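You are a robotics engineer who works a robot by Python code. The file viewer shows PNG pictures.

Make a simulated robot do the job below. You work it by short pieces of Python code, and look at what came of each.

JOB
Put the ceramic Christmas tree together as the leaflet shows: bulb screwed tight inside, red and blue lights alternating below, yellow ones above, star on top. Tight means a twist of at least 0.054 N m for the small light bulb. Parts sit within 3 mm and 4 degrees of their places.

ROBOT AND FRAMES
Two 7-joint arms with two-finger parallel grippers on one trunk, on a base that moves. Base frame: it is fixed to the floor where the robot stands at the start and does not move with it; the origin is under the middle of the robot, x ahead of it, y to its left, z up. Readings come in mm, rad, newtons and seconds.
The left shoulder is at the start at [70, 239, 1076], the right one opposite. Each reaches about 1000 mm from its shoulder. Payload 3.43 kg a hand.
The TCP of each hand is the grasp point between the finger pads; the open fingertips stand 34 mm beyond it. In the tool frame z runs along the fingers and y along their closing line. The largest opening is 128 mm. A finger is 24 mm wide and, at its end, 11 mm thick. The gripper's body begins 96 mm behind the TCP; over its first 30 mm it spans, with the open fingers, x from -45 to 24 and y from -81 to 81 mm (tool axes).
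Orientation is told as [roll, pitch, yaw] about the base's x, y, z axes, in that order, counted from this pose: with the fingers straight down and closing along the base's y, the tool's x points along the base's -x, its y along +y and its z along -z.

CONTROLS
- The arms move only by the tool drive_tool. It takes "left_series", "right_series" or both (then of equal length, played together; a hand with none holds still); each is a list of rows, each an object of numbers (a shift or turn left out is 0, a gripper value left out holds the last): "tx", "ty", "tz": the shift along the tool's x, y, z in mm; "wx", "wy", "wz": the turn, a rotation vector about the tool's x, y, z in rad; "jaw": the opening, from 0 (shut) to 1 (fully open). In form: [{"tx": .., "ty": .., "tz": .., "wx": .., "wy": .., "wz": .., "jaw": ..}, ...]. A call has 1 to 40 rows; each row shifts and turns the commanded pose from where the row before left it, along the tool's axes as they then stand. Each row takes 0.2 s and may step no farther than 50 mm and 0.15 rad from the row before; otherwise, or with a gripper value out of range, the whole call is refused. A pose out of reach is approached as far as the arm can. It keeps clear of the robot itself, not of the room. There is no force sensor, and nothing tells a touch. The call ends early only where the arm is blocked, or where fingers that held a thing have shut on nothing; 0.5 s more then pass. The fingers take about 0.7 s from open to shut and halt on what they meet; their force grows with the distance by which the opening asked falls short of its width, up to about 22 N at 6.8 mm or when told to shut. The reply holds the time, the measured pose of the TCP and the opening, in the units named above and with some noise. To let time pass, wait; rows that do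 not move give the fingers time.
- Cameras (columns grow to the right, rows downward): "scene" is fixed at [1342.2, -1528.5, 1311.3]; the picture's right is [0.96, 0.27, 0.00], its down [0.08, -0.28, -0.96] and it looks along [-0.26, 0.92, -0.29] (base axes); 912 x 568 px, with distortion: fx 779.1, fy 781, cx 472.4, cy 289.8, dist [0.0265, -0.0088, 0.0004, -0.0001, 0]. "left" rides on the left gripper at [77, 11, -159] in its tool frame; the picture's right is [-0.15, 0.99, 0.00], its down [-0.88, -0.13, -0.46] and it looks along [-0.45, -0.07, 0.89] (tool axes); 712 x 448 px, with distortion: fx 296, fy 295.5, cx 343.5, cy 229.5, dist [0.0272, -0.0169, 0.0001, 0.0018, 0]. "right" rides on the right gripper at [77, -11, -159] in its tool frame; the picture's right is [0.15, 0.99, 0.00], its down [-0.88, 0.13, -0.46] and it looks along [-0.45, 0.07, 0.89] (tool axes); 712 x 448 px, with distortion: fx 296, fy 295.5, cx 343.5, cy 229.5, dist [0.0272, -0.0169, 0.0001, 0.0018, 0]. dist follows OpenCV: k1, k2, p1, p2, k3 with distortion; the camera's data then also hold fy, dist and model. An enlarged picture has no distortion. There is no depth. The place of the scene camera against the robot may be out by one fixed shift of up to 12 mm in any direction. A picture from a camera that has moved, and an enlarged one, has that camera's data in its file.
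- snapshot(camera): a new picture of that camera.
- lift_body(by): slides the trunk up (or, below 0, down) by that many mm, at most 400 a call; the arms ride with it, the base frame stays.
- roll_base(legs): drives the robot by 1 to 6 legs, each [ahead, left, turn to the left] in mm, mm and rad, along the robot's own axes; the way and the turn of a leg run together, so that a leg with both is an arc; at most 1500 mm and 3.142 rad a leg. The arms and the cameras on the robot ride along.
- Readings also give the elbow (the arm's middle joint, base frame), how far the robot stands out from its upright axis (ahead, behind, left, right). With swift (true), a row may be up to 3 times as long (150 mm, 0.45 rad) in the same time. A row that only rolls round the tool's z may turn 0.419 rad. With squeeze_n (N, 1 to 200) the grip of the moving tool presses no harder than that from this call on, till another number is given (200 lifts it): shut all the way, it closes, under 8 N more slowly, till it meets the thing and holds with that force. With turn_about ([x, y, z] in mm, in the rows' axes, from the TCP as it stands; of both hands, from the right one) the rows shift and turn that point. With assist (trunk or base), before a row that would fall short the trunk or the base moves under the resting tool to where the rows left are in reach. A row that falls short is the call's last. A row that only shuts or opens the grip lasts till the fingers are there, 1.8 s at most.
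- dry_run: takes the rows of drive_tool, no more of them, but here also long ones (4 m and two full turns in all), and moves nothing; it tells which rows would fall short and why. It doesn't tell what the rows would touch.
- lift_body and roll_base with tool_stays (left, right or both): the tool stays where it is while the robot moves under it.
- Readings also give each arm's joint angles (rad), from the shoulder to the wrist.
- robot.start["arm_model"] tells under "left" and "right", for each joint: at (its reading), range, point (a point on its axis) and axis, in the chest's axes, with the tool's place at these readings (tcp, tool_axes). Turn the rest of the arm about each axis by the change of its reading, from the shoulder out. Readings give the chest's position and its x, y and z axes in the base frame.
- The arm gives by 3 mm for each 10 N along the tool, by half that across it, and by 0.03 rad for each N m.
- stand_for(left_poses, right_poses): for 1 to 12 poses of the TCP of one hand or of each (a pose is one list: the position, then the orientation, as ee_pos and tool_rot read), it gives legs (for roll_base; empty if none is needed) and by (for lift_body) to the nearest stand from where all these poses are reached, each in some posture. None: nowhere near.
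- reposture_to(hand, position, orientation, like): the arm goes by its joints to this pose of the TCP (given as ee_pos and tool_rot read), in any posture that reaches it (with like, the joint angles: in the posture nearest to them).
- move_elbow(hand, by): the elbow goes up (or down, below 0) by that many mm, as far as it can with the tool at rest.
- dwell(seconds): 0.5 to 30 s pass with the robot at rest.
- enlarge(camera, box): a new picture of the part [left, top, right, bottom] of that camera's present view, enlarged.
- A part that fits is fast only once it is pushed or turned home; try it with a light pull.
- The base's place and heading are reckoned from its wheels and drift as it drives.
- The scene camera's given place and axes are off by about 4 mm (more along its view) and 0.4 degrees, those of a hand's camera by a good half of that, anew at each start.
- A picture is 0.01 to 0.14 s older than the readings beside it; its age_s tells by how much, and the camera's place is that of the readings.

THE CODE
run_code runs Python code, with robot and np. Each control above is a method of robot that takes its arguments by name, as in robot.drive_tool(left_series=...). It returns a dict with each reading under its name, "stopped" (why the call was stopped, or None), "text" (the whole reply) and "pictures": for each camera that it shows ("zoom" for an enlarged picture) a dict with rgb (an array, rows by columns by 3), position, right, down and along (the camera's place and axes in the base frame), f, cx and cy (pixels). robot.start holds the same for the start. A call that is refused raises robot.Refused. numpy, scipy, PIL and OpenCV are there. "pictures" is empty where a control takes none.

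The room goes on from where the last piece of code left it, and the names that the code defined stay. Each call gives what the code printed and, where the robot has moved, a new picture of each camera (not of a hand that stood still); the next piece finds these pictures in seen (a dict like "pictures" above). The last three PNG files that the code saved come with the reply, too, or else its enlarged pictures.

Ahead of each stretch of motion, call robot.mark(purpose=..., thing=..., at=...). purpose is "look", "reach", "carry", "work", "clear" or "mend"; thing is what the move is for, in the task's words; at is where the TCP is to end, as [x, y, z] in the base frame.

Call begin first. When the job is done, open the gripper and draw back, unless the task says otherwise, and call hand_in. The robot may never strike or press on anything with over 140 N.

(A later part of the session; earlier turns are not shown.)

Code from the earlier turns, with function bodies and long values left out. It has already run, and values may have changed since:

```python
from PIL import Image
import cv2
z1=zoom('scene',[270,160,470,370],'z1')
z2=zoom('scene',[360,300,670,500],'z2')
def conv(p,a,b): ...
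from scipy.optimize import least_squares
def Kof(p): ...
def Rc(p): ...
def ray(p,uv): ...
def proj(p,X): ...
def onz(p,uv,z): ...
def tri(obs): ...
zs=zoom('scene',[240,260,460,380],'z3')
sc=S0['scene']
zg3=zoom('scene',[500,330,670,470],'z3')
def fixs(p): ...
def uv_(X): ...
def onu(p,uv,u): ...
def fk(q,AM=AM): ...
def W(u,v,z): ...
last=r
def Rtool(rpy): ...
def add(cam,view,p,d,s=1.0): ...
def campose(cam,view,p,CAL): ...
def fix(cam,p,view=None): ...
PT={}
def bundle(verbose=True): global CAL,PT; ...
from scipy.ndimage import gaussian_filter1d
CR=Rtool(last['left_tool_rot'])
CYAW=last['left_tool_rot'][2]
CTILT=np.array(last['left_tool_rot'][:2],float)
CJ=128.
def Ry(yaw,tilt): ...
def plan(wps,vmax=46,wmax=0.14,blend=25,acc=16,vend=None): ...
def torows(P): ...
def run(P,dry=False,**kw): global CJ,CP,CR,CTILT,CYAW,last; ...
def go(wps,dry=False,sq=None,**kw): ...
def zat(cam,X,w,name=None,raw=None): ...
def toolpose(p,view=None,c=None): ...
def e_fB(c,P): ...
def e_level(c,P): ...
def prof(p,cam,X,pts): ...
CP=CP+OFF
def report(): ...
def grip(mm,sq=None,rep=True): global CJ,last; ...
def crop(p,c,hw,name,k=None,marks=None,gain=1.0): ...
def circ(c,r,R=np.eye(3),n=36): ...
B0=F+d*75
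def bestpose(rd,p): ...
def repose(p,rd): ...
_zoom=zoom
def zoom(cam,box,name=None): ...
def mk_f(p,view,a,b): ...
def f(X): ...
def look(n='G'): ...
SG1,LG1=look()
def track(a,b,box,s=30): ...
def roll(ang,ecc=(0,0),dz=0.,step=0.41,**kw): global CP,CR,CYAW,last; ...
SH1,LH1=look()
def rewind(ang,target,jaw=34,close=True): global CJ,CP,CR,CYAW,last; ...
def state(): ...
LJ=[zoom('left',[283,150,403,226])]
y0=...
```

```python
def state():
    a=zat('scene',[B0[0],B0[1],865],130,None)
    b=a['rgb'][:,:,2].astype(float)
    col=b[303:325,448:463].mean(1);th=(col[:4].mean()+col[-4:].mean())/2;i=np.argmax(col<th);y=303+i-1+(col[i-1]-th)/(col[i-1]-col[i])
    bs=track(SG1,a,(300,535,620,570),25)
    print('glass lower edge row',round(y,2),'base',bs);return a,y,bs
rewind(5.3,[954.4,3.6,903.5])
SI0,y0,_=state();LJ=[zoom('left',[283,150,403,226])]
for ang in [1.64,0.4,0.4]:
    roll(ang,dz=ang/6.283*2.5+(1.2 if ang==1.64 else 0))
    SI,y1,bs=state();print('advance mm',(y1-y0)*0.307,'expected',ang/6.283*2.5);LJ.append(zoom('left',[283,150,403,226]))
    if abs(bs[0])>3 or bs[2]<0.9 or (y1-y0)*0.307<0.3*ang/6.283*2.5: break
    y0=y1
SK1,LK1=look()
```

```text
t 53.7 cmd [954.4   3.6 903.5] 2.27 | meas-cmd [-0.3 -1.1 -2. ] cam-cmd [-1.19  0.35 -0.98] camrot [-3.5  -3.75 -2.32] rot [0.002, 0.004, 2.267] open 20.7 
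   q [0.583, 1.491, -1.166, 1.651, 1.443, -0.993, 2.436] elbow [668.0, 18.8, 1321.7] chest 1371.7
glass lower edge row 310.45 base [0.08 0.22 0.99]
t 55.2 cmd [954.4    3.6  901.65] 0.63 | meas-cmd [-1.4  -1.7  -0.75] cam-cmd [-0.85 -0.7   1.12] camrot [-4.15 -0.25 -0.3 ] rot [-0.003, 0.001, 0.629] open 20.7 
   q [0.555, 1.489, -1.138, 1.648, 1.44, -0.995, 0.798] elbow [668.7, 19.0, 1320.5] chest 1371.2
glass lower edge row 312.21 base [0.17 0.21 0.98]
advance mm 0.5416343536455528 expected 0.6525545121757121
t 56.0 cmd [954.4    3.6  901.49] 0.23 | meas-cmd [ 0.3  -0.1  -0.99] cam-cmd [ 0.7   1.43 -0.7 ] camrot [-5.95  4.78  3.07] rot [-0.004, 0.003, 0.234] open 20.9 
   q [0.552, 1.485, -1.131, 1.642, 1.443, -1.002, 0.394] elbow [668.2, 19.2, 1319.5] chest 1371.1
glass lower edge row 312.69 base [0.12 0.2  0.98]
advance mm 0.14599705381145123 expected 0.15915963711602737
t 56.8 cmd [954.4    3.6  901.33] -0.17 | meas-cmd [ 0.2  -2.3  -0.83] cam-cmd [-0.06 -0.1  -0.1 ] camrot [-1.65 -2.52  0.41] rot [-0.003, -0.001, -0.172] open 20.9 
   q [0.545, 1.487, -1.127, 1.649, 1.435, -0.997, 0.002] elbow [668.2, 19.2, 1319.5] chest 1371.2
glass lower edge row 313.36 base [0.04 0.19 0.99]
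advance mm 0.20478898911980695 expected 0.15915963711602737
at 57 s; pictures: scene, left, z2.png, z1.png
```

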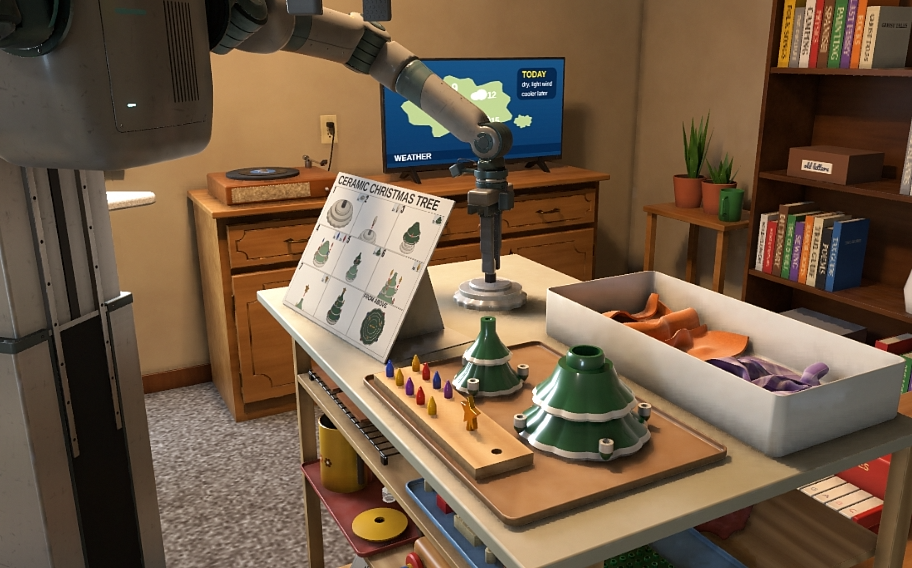

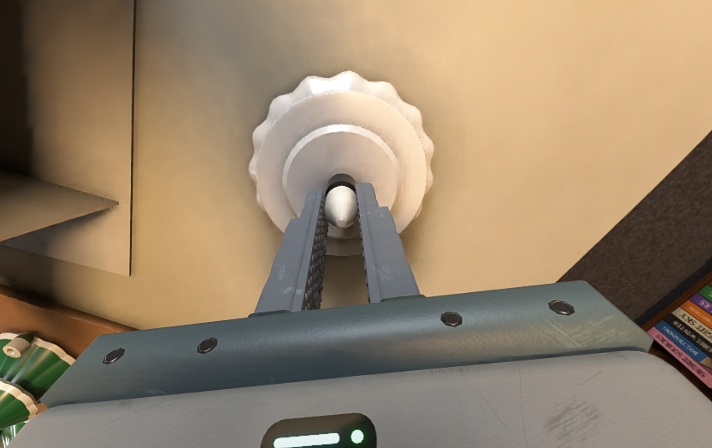

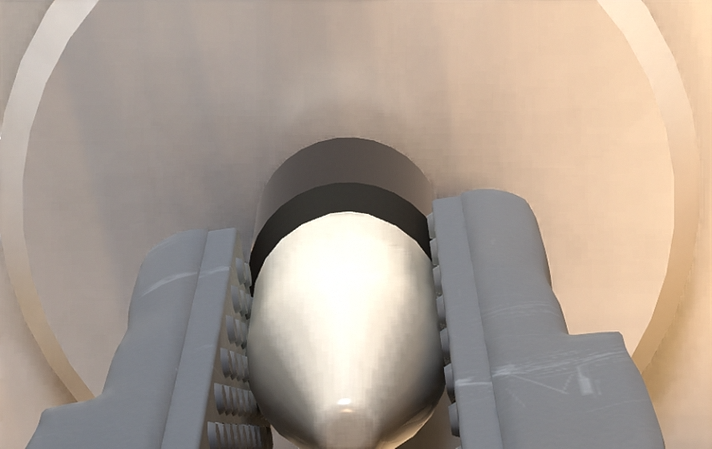

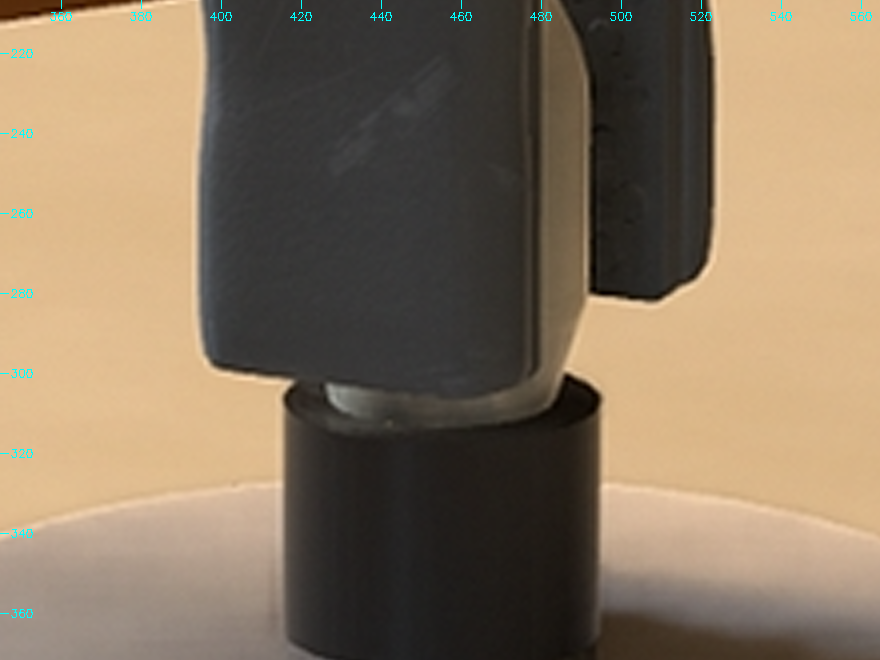

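```python
from scipy.ndimage import map_coordinates
def arcres(p):
    g=cv2.cvtColor(p['rgb'],cv2.COLOR_RGB2GRAY).astype(float);xs=np.arange(292,405);ys=[]
    for x in xs:
        y0=int(214+((x-348)**2)/135);c=g[y0-14:y0+14,x];d=np.diff(c);i=np.argmax(d);i=np.clip(i,3,len(d)-4);w=np.clip(d[i-2:i+3],0,None);ys.append(y0-14+0.5+(w*np.arange(i-2,i+3)).sum()/w.sum())
    ys=np.array(ys);return xs,ys-np.polyval(np.polyfit(xs-348,ys,4),xs-348)
def plotres(L,name):
    im=np.full((90*len(L),800,3),255,np.uint8)
    for k,p in enumerate(L):
        xs,r=arcres(p);cv2.polylines(im,[np.int32(np.c_[(xs-292)*7,45+90*k+gaussian_filter1d(r,1)*70])],False,(0,0,200),1)
    Image.fromarray(im).save(name+'.png')
y0=y1
for ang in [0.36,0.36]:
    roll(ang,dz=0.1)
    SI,y1,bs=state();print('advance mm',(y1-y0)*0.307,'expected',ang/6.283*2.5);LJ.append(zoom('left',[283,150,403,226]))
    if abs(bs[0])>3 or bs[2]<0.9: break
    y0=y1
SK1,LK1=look();plotres(LJ,'z3')
```

```text
t 57.6 cmd [954.4    3.6  901.23] -0.53 | meas-cmd [-0.   -0.2  -2.03] cam-cmd [-0.01 -1.56 -0.28] camrot [-5.39  0.22  5.15] rot [-0.004, -0.002, -0.523] open 20.9 
   q [0.654, 1.489, -1.248, 1.646, 1.447, -0.986, -0.354] elbow [674.4, 18.8, 1319.5] chest 1371.4
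glass lower edge row 312.88 base [0.08 0.19 0.99]
advance mm -0.14440320106095914 expected 0.14324367340442462
t 58.4 cmd [954.4    3.6  901.13] -0.89 | meas-cmd [-0.9  -0.5  -1.63] cam-cmd [ 0.93 -0.1  -2.02] camrot [-5.43 -3.48  5.45] rot [0.0, -0.006, -0.882] open 20.9 
   q [0.646, 1.491, -1.241, 1.646, 1.447, -0.979, -0.716] elbow [669.9, 19.9, 1323.9] chest 1372.3
glass lower edge row 312.71 base [0.12 0.19 0.99]
advance mm -0.05394297159979067 expected 0.14324367340442462
at 58 s; pictures: scene, left, z2.png, z1.png, z3.png
```

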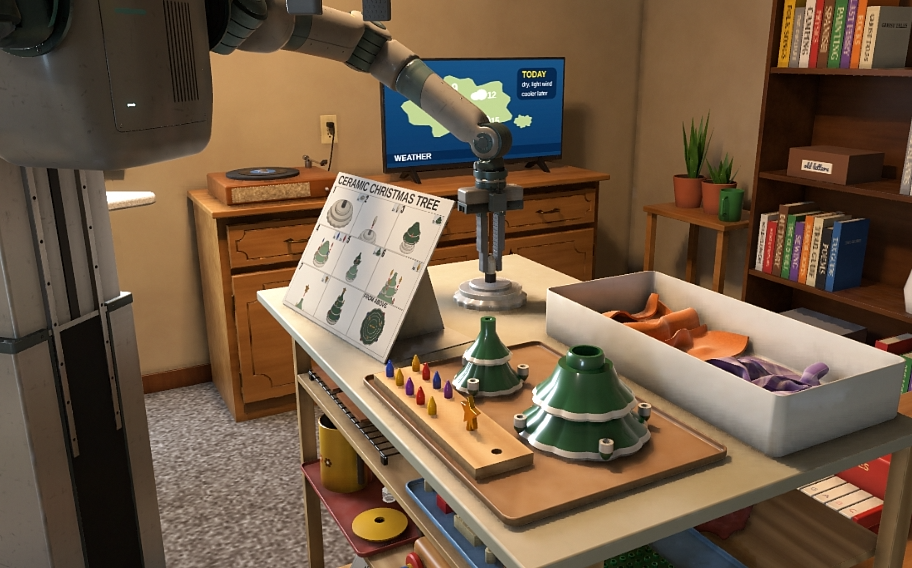

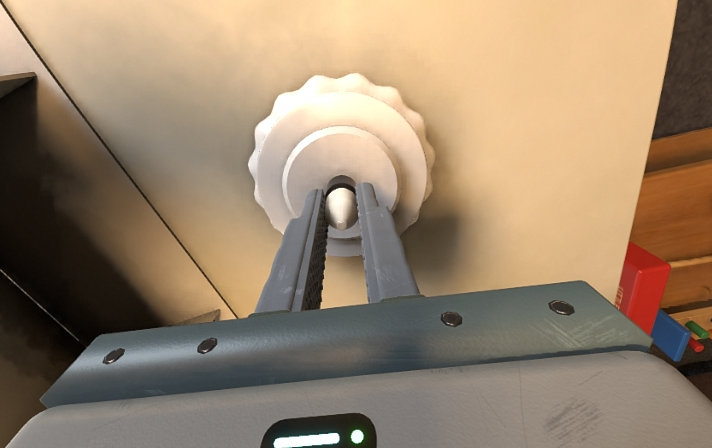

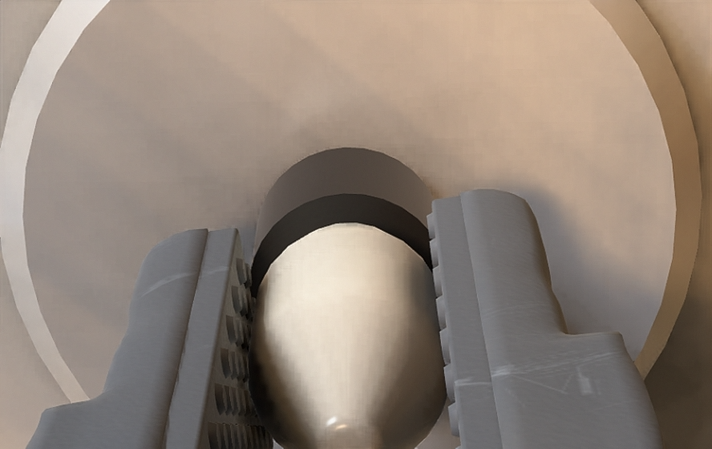

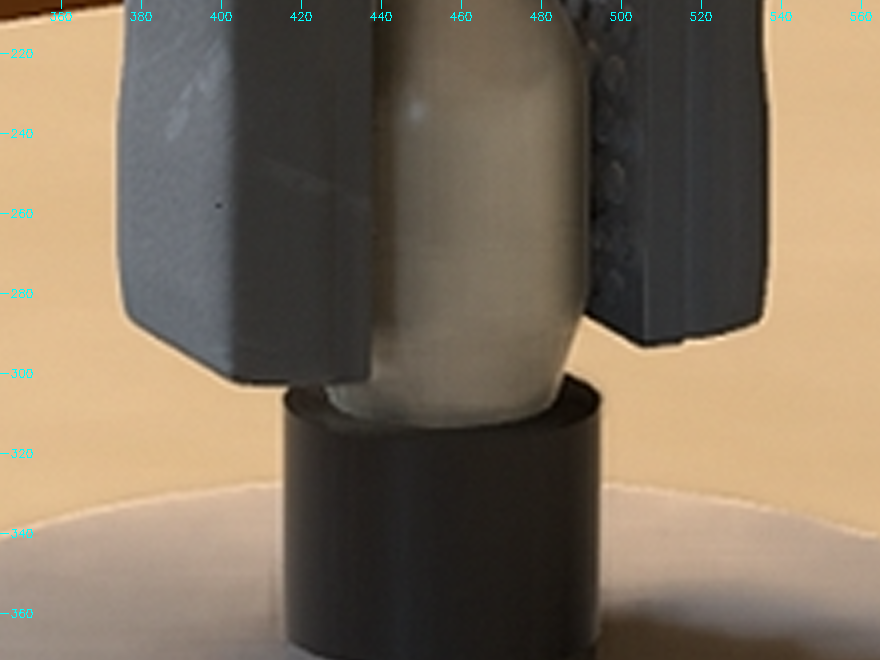

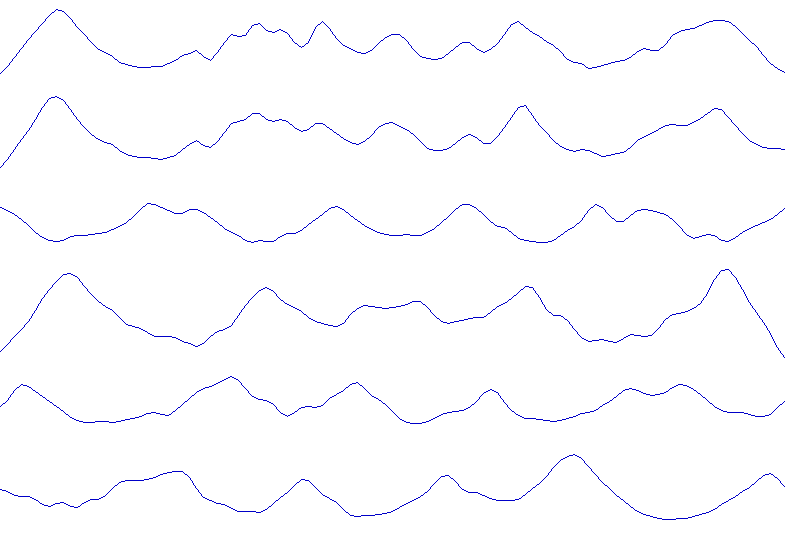

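```python
boxes=[[0,0,180,113],[90,230,250,330],[240,60,450,192],[560,210,712,306],[560,290,712,386],[560,100,712,196]]
A_=[_zoom('left',b) for b in boxes];FA=robot.snapshot(camera='left')['pictures']['left']
robot.mark(purpose='clear',thing='small light bulb',at=[954,3,1000])
grip(40)
B_=[_zoom('left',b) for b in boxes];FB=robot.snapshot(camera='left')['pictures']['left']
def relrot(A_,B_,depthz):
    J=[];r=[]
    for a,b,z in zip(A_,B_,depthz):
        ga=cv2.GaussianBlur(cv2.cvtColor(a['rgb'],cv2.COLOR_RGB2GRAY),(0,0),1);gb=cv2.GaussianBlur(cv2.cvtColor(b['rgb'],cv2.COLOR_RGB2GRAY),(0,0),1)
        pts=cv2.goodFeaturesToTrack(ga,40,0.05,20,blockSize=7);p2,st,er=cv2.calcOpticalFlowPyrLK(ga,gb,pts,None,winSize=(25,25),maxLevel=3)
        d=(p2-pts)[:,0];print(np.median(d,0),np.percentile(d,[25,75],axis=0).ravel(),a['f'],len(d))
        Rr=Rc(a)
        for u,dd,s_ in zip(pts[:,0],d,st[:,0]):
            if not s_ or np.linalg.norm(dd)<0.25 or np.linalg.norm(dd)>20: continue
            n=np.array([(u[0]-a['cx'])/a['f'],(u[1]-a['cy'])/a['f']])
            zz=z if z is not None else 300
            Z=(Rr.T@(onz(a,u,zz)-a['position']))[2];x,y=n
            J+= [[-1/Z,0,x/Z,x*y,-(1+x*x),y],[0,-1/Z,y/Z,1+y*y,-x*y,-x]];r+=list(dd/a['f'])
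    J=np.array(J);r=np.array(r);s=least_squares(lambda x:(J@x-r)*1400,np.zeros(6),loss='cauchy',f_scale=0.4,x_scale=[1,1,1,.003,.003,.003])
    print('shift',Rr@s.x[:3],'turn mrad',Rr@s.x[3:]*1000,'med res',np.median(np.abs(s.fun)))
relrot(A_,B_,[802,802,812,None,None,None])
Image.fromarray(np.vstack([np.hstack([a['rgb'][:440] for a in A_[:3]]),np.hstack([a['rgb'][:440] for a in A_[3:]])])).resize((1282,528)).save('z1.png')
```

```text
t 59.0 cmd [954.4    3.6  901.13] -0.89 | meas-cmd [-1.6  -1.   -2.03] cam-cmd [-2.1   0.25 -2.75] camrot [0.64 1.97 0.01] rot [0.001, 0.001, -0.893] open 39.8 
   q [0.646, 1.489, -1.241, 1.648, 1.438, -0.984, -0.716] elbow [668.0, 17.8, 1321.8] chest 1372.2
[ 0.33 15.42] [-5.14  7.86  0.41 17.13] 1116.1 3
[-30.45 -30.14] [-61.62 -40.62   4.42  -1.73] 1328.4 5
[-1.88  6.42] [-2.95  4.63 -1.07  6.74] 1007.4 15
[10.87 14.44] [10.17  0.04 13.24 18.12] 1383.4 13
[15.42  0.42] [ 0.44 -0.22 21.17  1.13] 1357.5 26
[ 6.04 -1.69] [ 5.55 -1.99  6.41 -0.13] 1368.8 3
shift [-0.01  1.49  0.01] turn mrad [-0.29  0.02 -1.34] med res 1.5640201362306674
at 59 s; pictures: scene, left, z1.png
```

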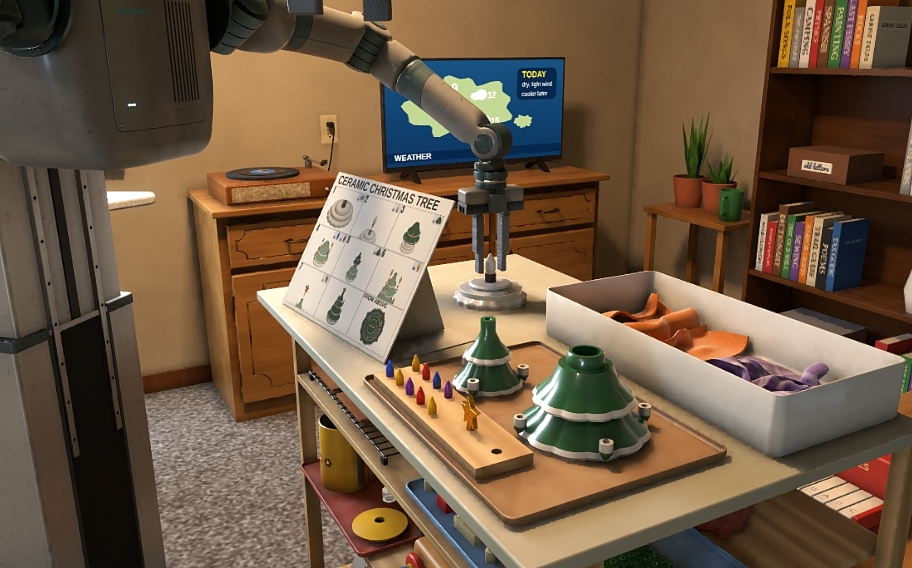

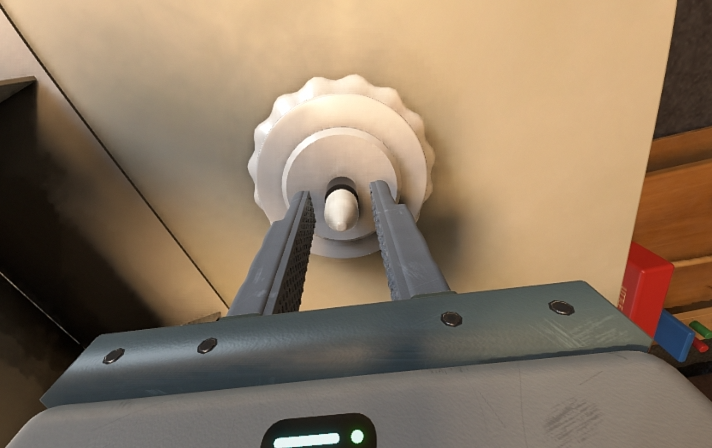

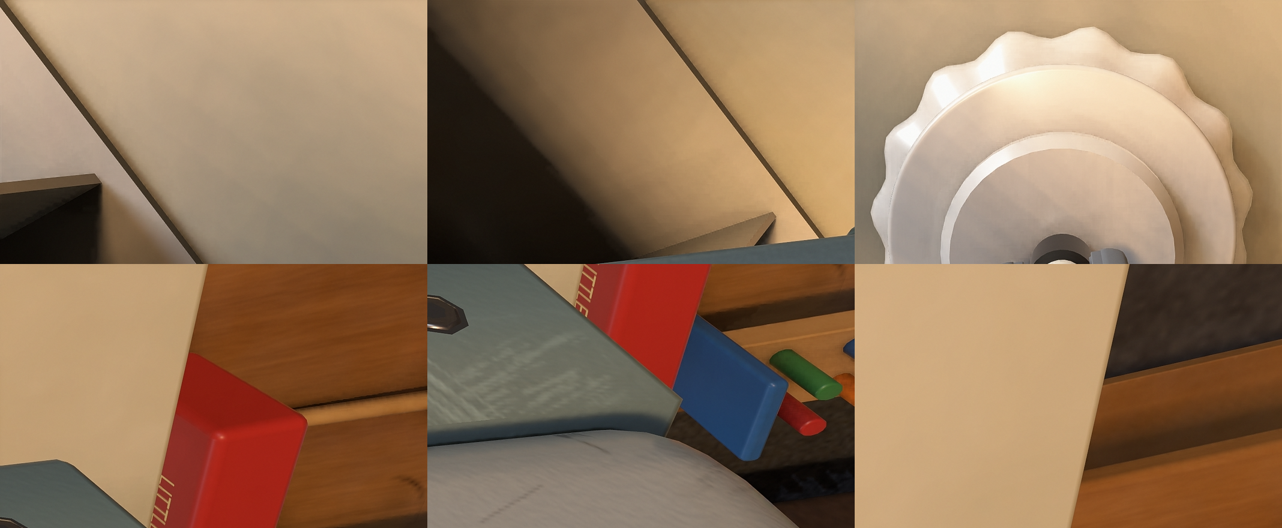

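```python
feat=[(0,(165,298),802),(1,(572,362),802),(2,(395,52),815),(2,(258,60),815),(2,(520,96),815),(2,(610,180),815),(2,(135,122),815),(2,(52,228),815),(2,(32,352),815),(2,(660,300),815),(2,(345,395),845),(3,(505,255),None),(3,(365,282),None),(4,(672,208),None),(4,(648,272),None),(4,(537,315),None),(4,(585,155),None)]
J=[];r=[]
for i,u,z in feat:
    a,b=A_[i],B_[i];h=18 if i!=2 else 24
    d=track(a,b,(max(u[0]-h,0),u[1]-h,u[0]+h,u[1]+h),28);print(i,u,d)
    Rr=Rc(a);x,y=(u[0]-a['cx'])/a['f'],(u[1]-a['cy'])/a['f']
    X=onz(a,u,z) if z else ray(a,u)[0]+ray(a,u)[1]*1300
    Z=(Rr.T@(X-a['position']))[2]
    J+= [[-1/Z,0,x/Z,x*y,-(1+x*x),y],[0,-1/Z,y/Z,1+y*y,-x*y,-x]];r+=list(d[:2]/a['f'])
J=np.array(J);r=np.array(r);x0=np.linalg.lstsq(J,r,rcond=None)[0]
s=least_squares(lambda x:(J@x-r)*1200,x0,loss='soft_l1',f_scale=0.3,x_scale=[1,1,1,.003,.003,.003])
print('shift',Rr@s.x[:3],'turn mrad',Rr@s.x[3:]*1000,'res',s.fun)
cov=np.linalg.inv((J*1200).T@(J*1200))*0.3**2;print('sd',np.sqrt(np.diag(Rr@cov[3:,3:]@Rr.T))*1000)
```

```text
0 (165, 298) [ 0.17 15.65  0.99]
1 (572, 362) [ 2.93 11.65  0.97]
2 (395, 52) [-3.38  4.07  1.  ]
2 (258, 60) [-3.17  4.97  1.  ]
2 (520, 96) [-2.71  3.03  1.  ]
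2 (610, 180) [-0.75  2.87  0.99]
2 (135, 122) [-2.95  6.09  1.  ]
2 (52, 228) [-1.92  6.33  0.99]
2 (32, 352) [-1.35  6.4   0.99]
2 (660, 300) [-0.04  3.05  0.99]
2 (345, 395) [-1.11  4.29  0.99]
3 (505, 255) [14.96 -1.66  0.99]
3 (365, 282) [14.1  -0.36  0.99]
4 (672, 208) [22.    0.32  0.95]
4 (648, 272) [22.34  1.26  0.98]
4 (537, 315) [20.97  2.57  0.98]
4 (585, 155) [19.74  0.03  0.99]
shift [ 1.06 -0.02 -0.79] turn mrad [ 4.5   3.54 -7.97] res [ 0.05 -0.29  0.26  0.06  0.13 -0.18 -0.25  0.21  0.17 -0.25 -0.85 -0.85  0.01  0.12 -0.25  0.61  0.14  0.76 -0.05 -1.2   0.15  0.3   0.37  0.2   0.1  -0.01
 -0.4   0.1  -0.22 -0.01  0.15 -0.29 -0.07  0.28]
sd [0.29 0.06 0.1 ]
at 59 s; pictures: none, as the robot has not moved
```

```python
p=zoom('left',[230,60,460,205]);q=fix('left',p)
pB=repose(dict(B_[2]),last);qB=fix('left',pB)
pk=[(392,49),(255,57),(520,96),(612,178),(128,122),(46,232),(25,358),(663,300)]
Pk=np.array([onz(qB,u,812) for u in pk]);s=least_squares(lambda x:np.linalg.norm(Pk[:,:2]-x[:2],axis=1)-x[2],[954,3,78]);print(s.x,s.fun)
an=np.degrees(np.arctan2(Pk[:,1]-s.x[1],Pk[:,0]-s.x[0]))%360;print(np.sort(an),np.sort(an)%22.5)
LC=np.r_[((PT['LSa']+PT['LSc'])/2)[:2],833.4];print(LC,[ (np.linalg.norm(PT[n]-LC),np.degrees(np.arctan2(*(PT[n]-LC)[[1,0]]))) for n in ['LSa','LSb','LSc']])
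prof(zg3,'scene',LC,[(390,85),(531,85),(402,85),(380,104),(540,104),(381,135),(539,135),(346,138),(571,138),(240,270),(670,285),(186,420),(724,425)])
UC=(PT['USa']+PT['USb']+PT['USc'])/3;print(UC,[ (np.linalg.norm(PT[n]-UC),np.degrees(np.arctan2(*(PT[n]-UC)[[1,0]]))) for n in ['USa','USb','USc']])
prof(z2,'scene',UC,[(357,53),(401,53),(357,90),(401,90),(307,158),(449,158),(276,237),(480,240)])
print(onz(fix('scene',zg3),(455,533),802.5)-LC)
```

```text
[952.63   2.32  79.93] [-0.4  -0.22 -0.34  0.41  0.46  0.67 -0.65  0.07]
[ 49.29  71.74  91.68 113.1  134.42 156.97 179.56 201.82] [ 4.29  4.24  1.68  0.6  21.92 21.97 22.06 21.82]
[1231.67 -543.06  833.4 ] [(np.float64(89.57923789528911), np.float64(-152.6375317964553)), (np.float64(89.99135658789876), np.float64(-63.126064353493845)), (np.float64(89.57922410042673), np.float64(27.362468203544747))]
(390, 85) r -22.88 z 920.31
(531, 85) r 22.83 z 923.01
(402, 85) r -18.96 z 920.54
(380, 104) r -25.92 z 913.41
(540, 104) r 26.04 z 916.54
(381, 135) r -25.22 z 902.43
(539, 135) r 26.24 z 905.63
(346, 138) r -36.7 z 900.65
(571, 138) r 36.62 z 905.21
(240, 270) r -70.81 z 850.49
(670, 285) r 71.45 z 854.98
(186, 420) r -88.18 z 792.97
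(724, 425) r 92.13 z 805.26
[1065.44 -430.96  833.17] [(np.float64(56.063489010791145), np.float64(-98.45911153824186)), (np.float64(55.708821831879575), np.float64(21.361792308977403)), (np.float64(56.03821113661911), np.float64(141.13757794016058))]
(357, 53) r -11.84 z 914.08
(401, 53) r 11.72 z 914.22
(357, 90) r -11.8 z 893.01
(401, 90) r 11.87 z 893.16
(307, 158) r -38.92 z 853.53
(449, 158) r 38.21 z 854.07
(276, 237) r -56.21 z 806.77
(480, 240) r 55.88 z 805.86
[ 14.81 -80.07 -30.9 ]
at 59 s; pictures: 195_zoom.png
```

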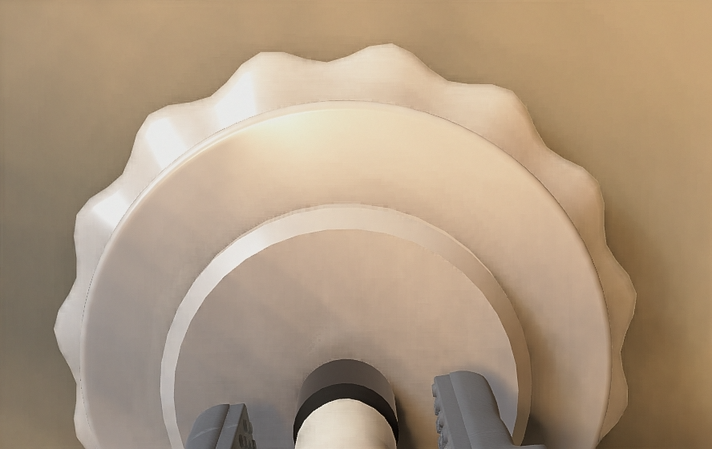

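```python
U=np.array([np.cos(np.radians(-45.2)),np.sin(np.radians(-45.2)),0]);V=np.cross([0,0,1],U);C=onz(fix('scene',zs),[70,166],799)
lb=uv_(onz(fix('scene',z1),[497,554],804));LEAF=onu(fix('scene',z1),[686,110],lb[0]);print(C,LEAF)
bx=onz(fix('scene',z2),(548,103),799);print('box',bx,onu(fix('scene',sc),(548,288),uv_(bx)[0]))
DZ=1.3  # the hand settles this much below its command
robot.mark(purpose='reach',thing='lower tier of the tree',at=[1231.7,-543,940])
wp=[([954,3,1015],-0.89,40),([1110,-170,1050],-0.75,60),([1232.2,-542.6,1030],-0.55,76),([1232.2,-542.6,939.8+DZ],-0.55,76)]
go(wp,blend=60)
def overlay(cam,p,name,circs,gain=1.0):
    im=np.clip(p['rgb']*float(gain),0,255).astype(np.uint8).copy();q=fix(cam,p)
    for c,r in circs:
        for m in proj(q,circ(c,r,n=24) if r else [c]): cv2.circle(im,(int(m[0]*16),int(m[1]*16)),14,(255,0,255),-1,cv2.LINE_AA,4)
    Image.fromarray(im).save(name+'.png')
LL1=zoom('left',[263,150,423,251]);overlay('left',LL1,'z2',[([*LC[:2],921.5],19),([*LC[:2],903],36.7)])
SL1=zat('scene',[*LC[:2],880],230,'z1')
```

```text
[440.59 -72.78 799.  ] [ 971.68 -300.53 1068.84]
box [1111.11 -175.96  799.  ] [1110.58 -176.48  892.33]
t 64.7 cmd [1232.2 -542.6  941.1] -0.55 | meas-cmd [-0.8 -1.3 -1. ] cam-cmd [-0.3  -1.13 -1.72] camrot [ 1.94 -2.94 -5.27] rot [0.002, -0.001, -0.553] open 75.7 
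   q [1.061, 0.319, -1.22, 1.332, 1.054, -1.609, 0.349] elbow [993.3, -296.5, 1177.5] chest 1372.8
at 65 s; pictures: scene, left, z2.png, z1.png
```

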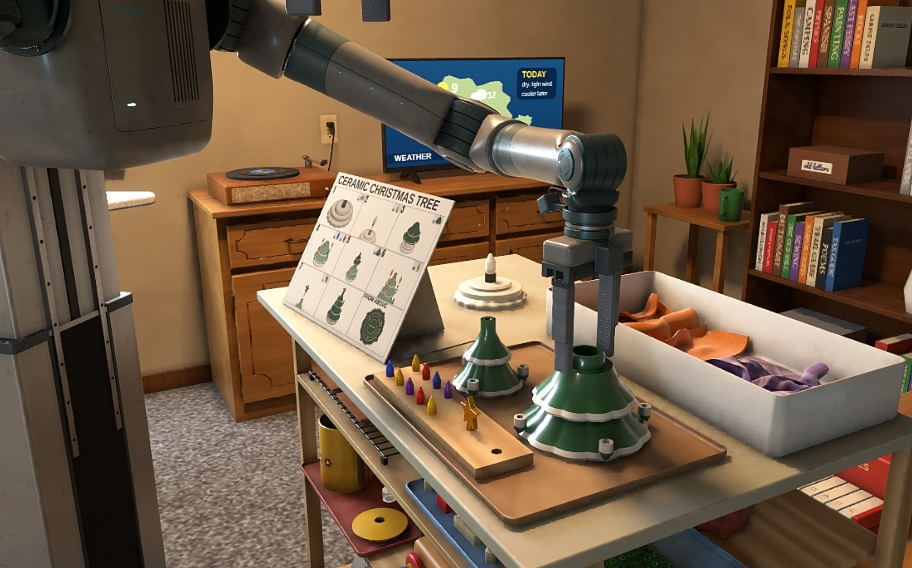

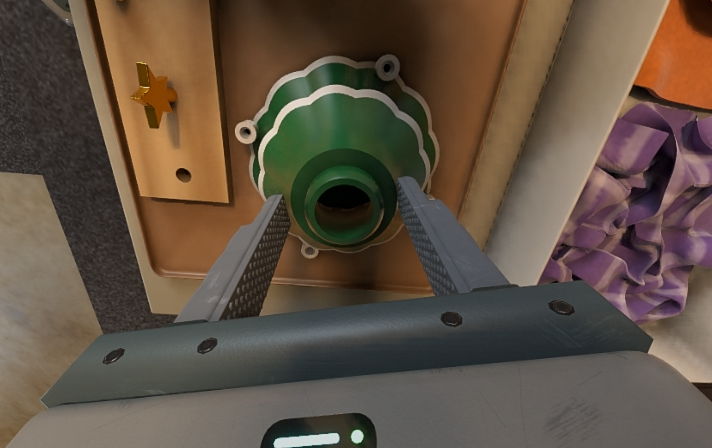

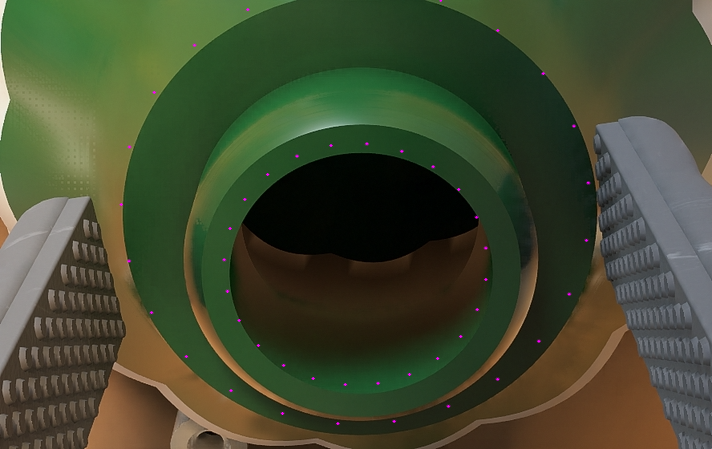

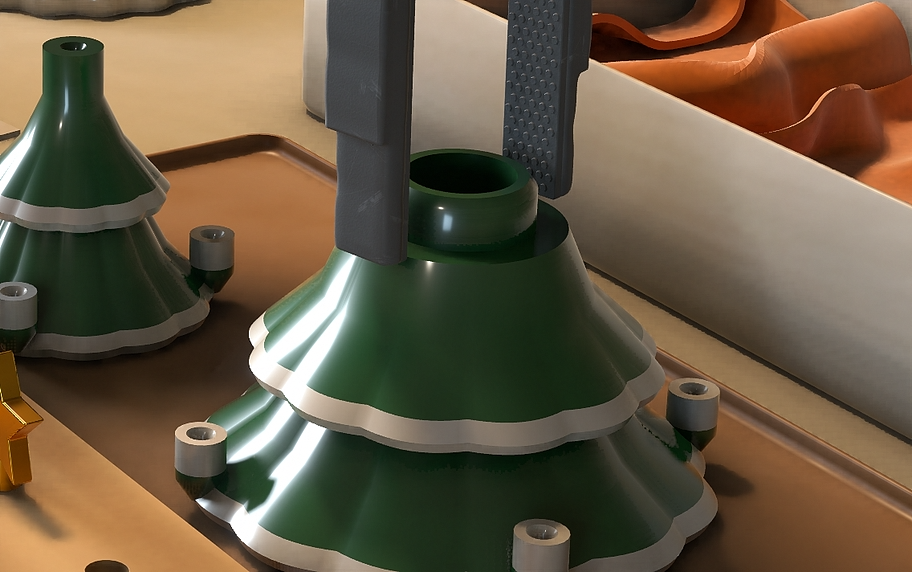

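```python
def fitcirc(q,pts,z,r=None):
    P=np.array([onz(q,u,z) for u in pts])[:,:2]
    if r is None:
        s=least_squares(lambda x:np.linalg.norm(P-x[:2],axis=1)-x[2],[*P.mean(0),10]);return s.x,np.abs(s.fun).max()
    s=least_squares(lambda x:np.linalg.norm(P-x[:2],axis=1)-r,P.mean(0));return np.r_[s.x,r],np.abs(s.fun).max()
def edgefit(q,c,r,rng=1.5,sign=0,n=72,fixr=False,ang=(0,360),it=3):
    """fit a level circle to picture edges; sign=+1: brighter outside"""
    g=cv2.GaussianBlur(q['rgb'].astype(np.float32),(0,0),0.8);c=np.array(c,float)
    for k in range(it):
        a=np.radians(np.linspace(*ang,n,endpoint=False));ds=np.linspace(-rng,rng,61);P=[];wt=[]
        for t in a:
            X=c+np.outer(r+ds,[np.cos(t),np.sin(t),0]);uv=proj(q,X)
            if uv.min()<2 or uv[:,0].max()>g.shape[1]-3 or uv[:,1].max()>g.shape[0]-3: continue
            v=np.array([map_coordinates(g[:,:,j],[uv[:,1],uv[:,0]],order=1) for j in range(3)]);d=gaussian_filter1d(v,2,axis=1,order=1)
            d=np.linalg.norm(d,axis=0) if sign==0 else sign*d.sum(0);i=np.argmax(d)
            if 1<i<59 and d[i]>0: P.append(X[i,:2]);wt.append(d[i])
        P=np.array(P);wt=np.sqrt(np.clip(np.array(wt)/np.median(wt),0,1))
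        s=least_squares(lambda x:np.r_[(np.linalg.norm(P-x[:2],axis=1)-x[2])*wt,(x[2]-r)*(100 if fixr else 0)],[*c[:2],r],loss='cauchy',f_scale=0.25 if k==0 else 0.12)
        c[:2]=s.x[:2];r=s.x[2];rng=max(rng*0.55,0.6)
    return c,r,float((np.abs(s.fun[:-1])<0.2).sum()/n)
q=fix('left',LL1);R,t=toolpose(LL1)
c,r_,ok=edgefit(q,onz(q,(361.5,275),921.5),19);print(c,r_,ok,R.T@(c-t))
c2_,r_,ok=edgefit(q,[*c[:2],903],37);print(c2_,r_,ok,R.T@(c2_-t))
d=(c+c2_)/2-t;d[2]=0
if np.linalg.norm(d)<4:
    go([(CP+d,None,None)])
    grip(0,200)
    LL2=zoom('left',[215,40,475,270])
    robot.mark(purpose='carry',thing='lower tier of the tree',at=[953.5,2.8,965])
    go([(CP+[0,0,60],None,None)],vmax=25,acc=6)
    LL3=zoom('left',[215,40,475,270],'z2');SL2=zat('scene',[*LC[:2],900],260,'z1')
    Image.fromarray(LL2['rgb']).save('z3.png')
```

```text
[1233.32 -543.37  921.5 ] 19.08598637576168 0.9861111111111112 [-1.24  1.31 18.08]
[1233.32 -543.51  903.  ] 37.29928582365449 0.9027777777777778 [-1.3   1.14 36.57]
t 65.2 cmd [1233.99 -542.18  941.1 ] -0.55 | meas-cmd [-1.59 -2.32 -2.9 ] cam-cmd [-1.25 -1.07 -1.72] camrot [ 2.78 -3.59 -4.43] rot [0.002, -0.001, -0.553] open 75.7 
   q [1.063, 0.319, -1.22, 1.33, 1.054, -1.609, 0.347] elbow [993.3, -296.5, 1177.5] chest 1372.8
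t 66.2 cmd [1233.99 -542.18  941.1 ] -0.55 | meas-cmd [-1.29 -2.22 -2.6 ] cam-cmd [-0.97 -1.02 -1.55] camrot [ 2.4  -2.75 -4.27] rot [0.002, -0.001, -0.553] open 51.7 
   q [1.063, 0.319, -1.22, 1.326, 1.056, -1.609, 0.346] elbow [993.3, -296.5, 1177.5] chest 1372.8
t 67.8 cmd [1233.99 -542.18 1001.1 ] -0.55 | meas-cmd [-0.99 -1.32 -1.5 ] cam-cmd [-1.43 -0.2  -1.16] camrot [ 2.1  -0.76 -3.17] rot [0.002, 0.001, -0.553] open 51.7 
   q [1.124, 0.335, -1.178, 1.403, 1.105, -1.712, 0.384] elbow [1006.0, -287.9, 1198.6] chest 1373.4
at 68 s; pictures: scene, left, z2.png, z1.png, z3.png
```

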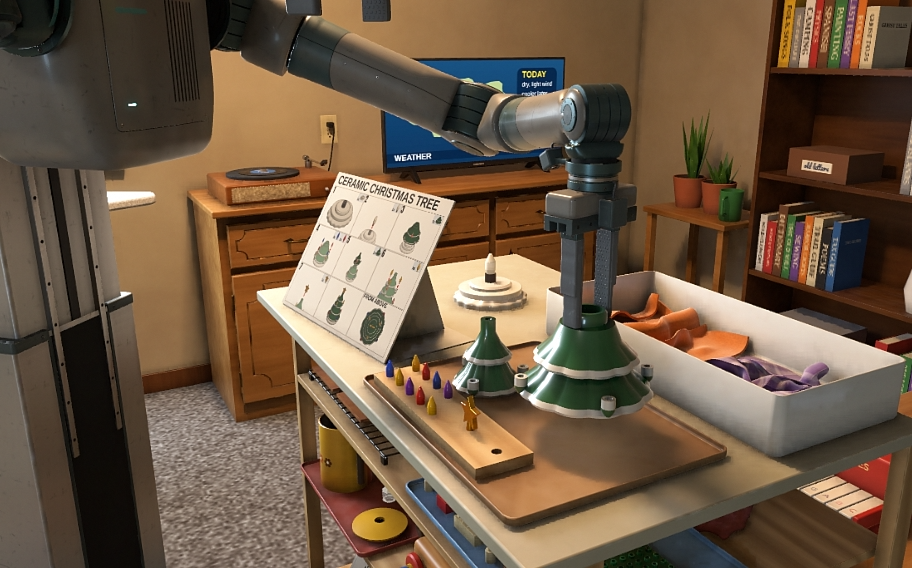

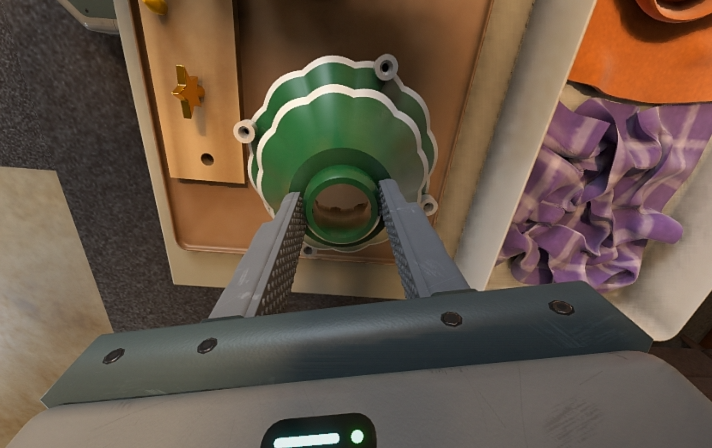

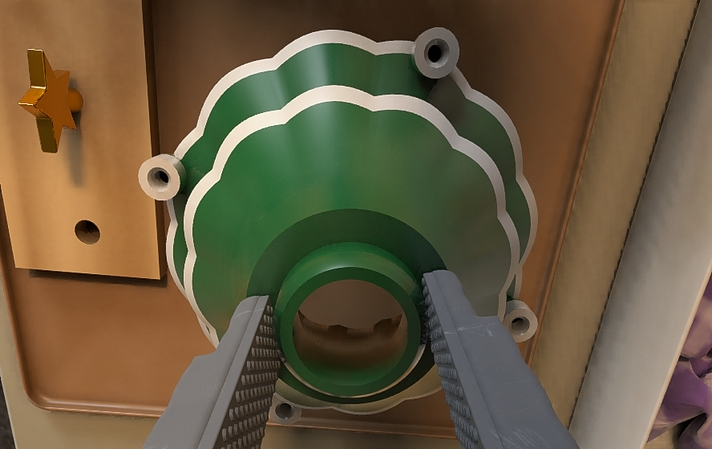

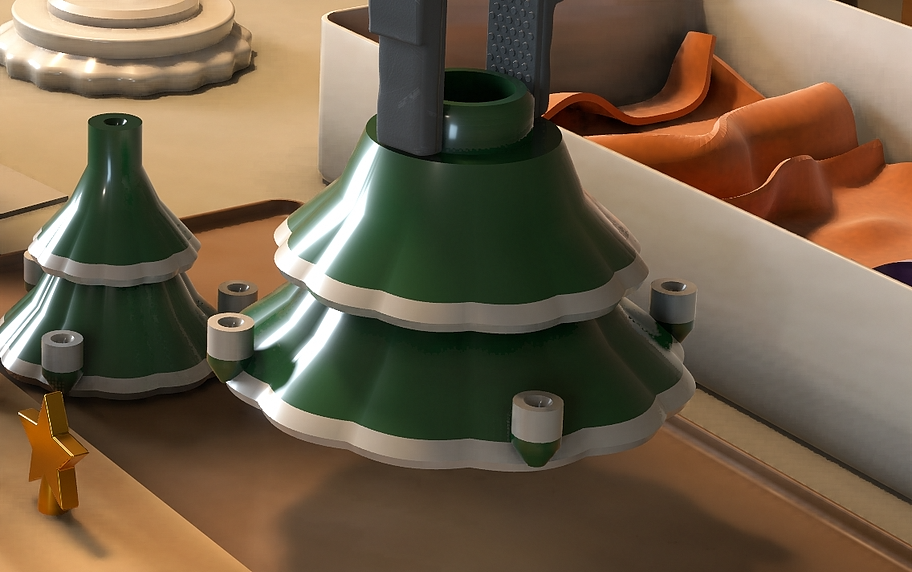

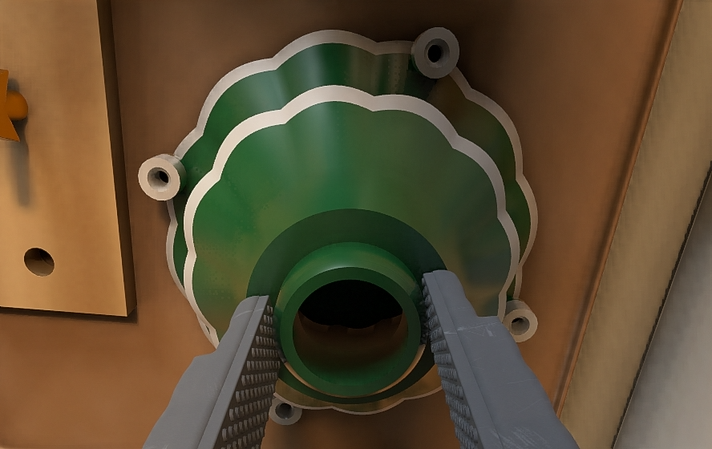

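```python
q=fix('left',LL2);R,t=toolpose(LL2)
SS=[edgefit(q,onz(q,u,833.4),8.9,rng=1.2) for u in [(436,52.5),(161,177),(520,322)]]
print(SS);cen=(SS[1][0]+SS[2][0])/2;OFFL=R.T@(cen-t);print(OFFL,[np.linalg.norm(s[0]-cen) for s in SS],[np.degrees(np.arctan2(*(s[0]-cen)[[1,0]])) for s in SS])
c,r_,ok=edgefit(q,onz(q,(350,332),921.5),19);print(R.T@(c-t),r_,ok)
YL=-0.55-np.radians(12.2)
TB=np.array([954.5,3.4,0])-Rtool([0,0,YL])@[OFFL[0],OFFL[1],0]
print(TB)
assert np.linalg.norm(OFFL[:2])<2.5
wp=[([1230,-535,1095],-0.56,None),([1130,-150,1110],-0.68,None),(TB+[0,0,1090],YL,None),(TB+[0,0,987],YL,None)]
go(wp,blend=55,vmax=40,acc=10)
LM1=zoom('left',[215,40,475,270],'z2');SM1=zat('scene',[954,3,860],170,'z1')
```

```text
[(array([1191.42, -464.4 ,  833.4 ]), np.float64(8.976159284595328), 0.9027777777777778), (array([1152.49, -584.93,  833.4 ]), np.float64(8.962421927467505), 0.9305555555555556), (array([1311.7 , -503.05,  833.4 ]), np.float64(8.78460538929464), 0.6944444444444444)]
[  0.75  -0.56 105.01] [np.float64(89.3766763115696), np.float64(89.51607274122928), np.float64(89.51607274122945)] [np.float64(117.0659375211437), np.float64(-152.78229989935866), np.float64(27.217700100641242)]
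[ 0.07 -0.03 16.91] 18.88544011727429 0.9861111111111112
[955.43   3.28   0.  ]
t 74.0 cmd [955.43   3.28 987.  ] -0.763 | meas-cmd [-0.93  0.82 -3.2 ] cam-cmd [ 0.4   1.36 -2.14] camrot [ 1.67  0.74 -3.42] rot [0.001, 0.001, -0.768] open 51.7 
   q [0.867, 1.592, -1.3, 1.761, 1.494, -1.141, -0.59] elbow [644.4, 22.4, 1360.9] chest 1371.8
at 74 s; pictures: scene, left, z2.png, z1.png
```

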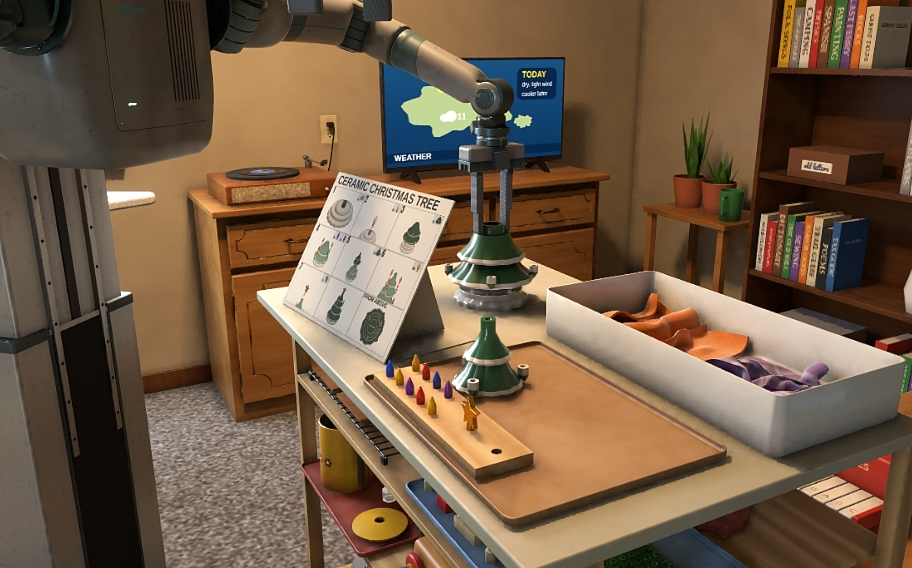

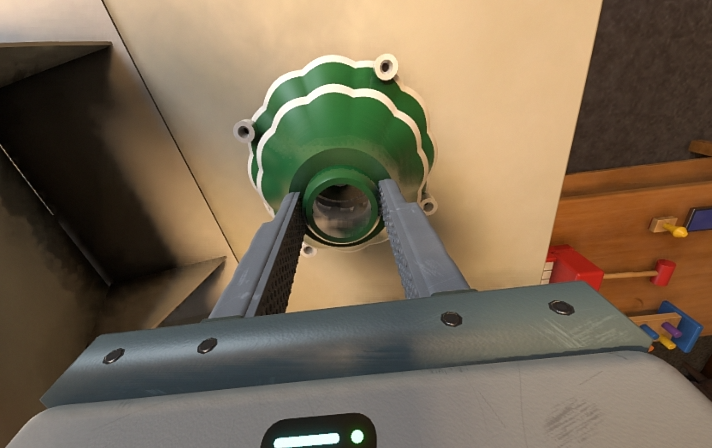

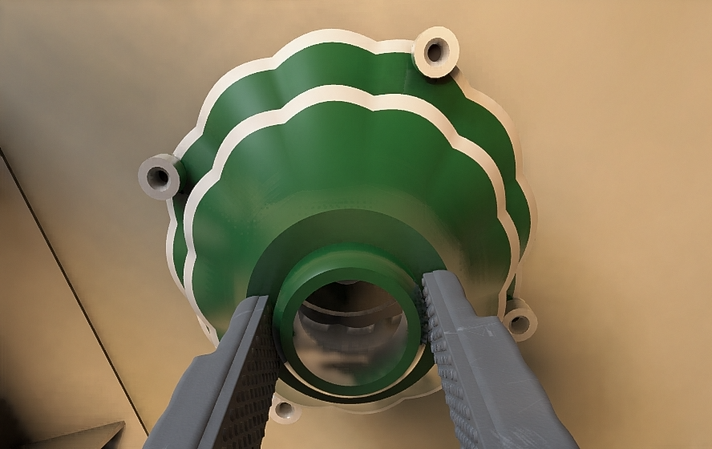

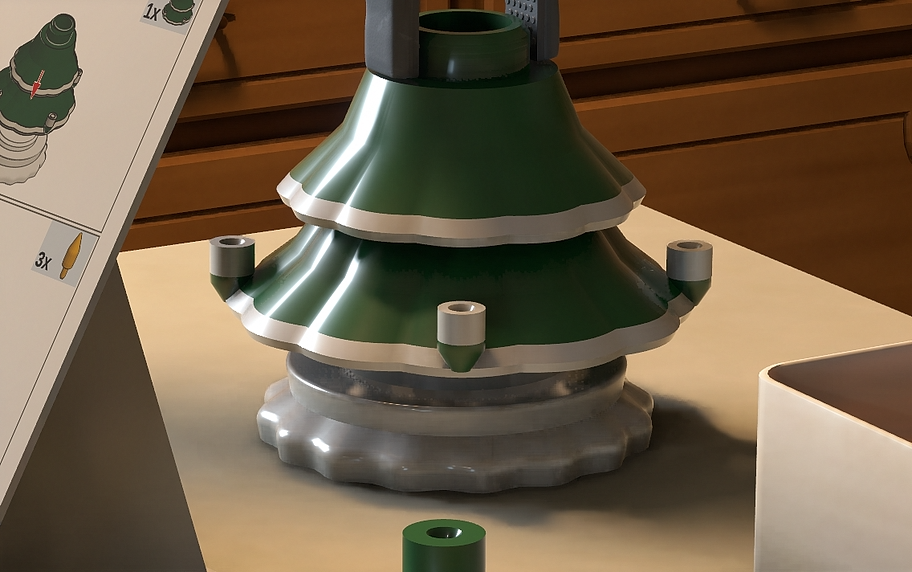

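```python
LM2=zoom('left',[283,165,403,241]);overlay('left',LM2,'z2',[([953.9,2.6,840],42),([953.9,2.6,828],67),([953.9,2.6,860],12)],2.0)
q=fix('left',LM1);qs=fix('scene',SM1);R,t=toolpose(LM1)
Z=t[2]-105
SS=[edgefit(q,onz(q,u,Z),8.95,rng=1.2,fixr=True)[0] for u in [(436,52.5),(161,177),(520,322)]]
print(SS,(SS[1]+SS[2])/2)
a=tri([(q,proj(q,SS[1])[0]),(qs,(232,241))]);b=tri([(q,proj(q,SS[2])[0]),(qs,(689,245))]);print(a,b,(a[0]+b[0])/2)
print(proj(qs,[[953.87,2.51,Z],[953.87,2.51,825],(SS[1]+SS[2])/2]))
crop(SM1,(457,330),260,'z1',k=2,marks=proj(qs,np.r_[circ([953.87,2.51,825],67),circ(SS[1],9,n=12),circ(SS[2],9,n=12)]))
```

```text
[array([930.83,  91.08, 878.72]), array([867.18, -18.62, 878.72]), array([1039.92,   27.72,  878.72])] [953.55   4.55 878.72]
(array([867.86, -18.65, 877.8 ]), [0.85, 0.85]) (array([1041.32,   27.5 ,  876.66]), [0.34, 0.34]) [954.59   4.42 877.23]
[[455.79 240.35]
 [455.06 371.66]
 [456.33 238.98]]
at 74 s; pictures: z2.png, z1.png
```

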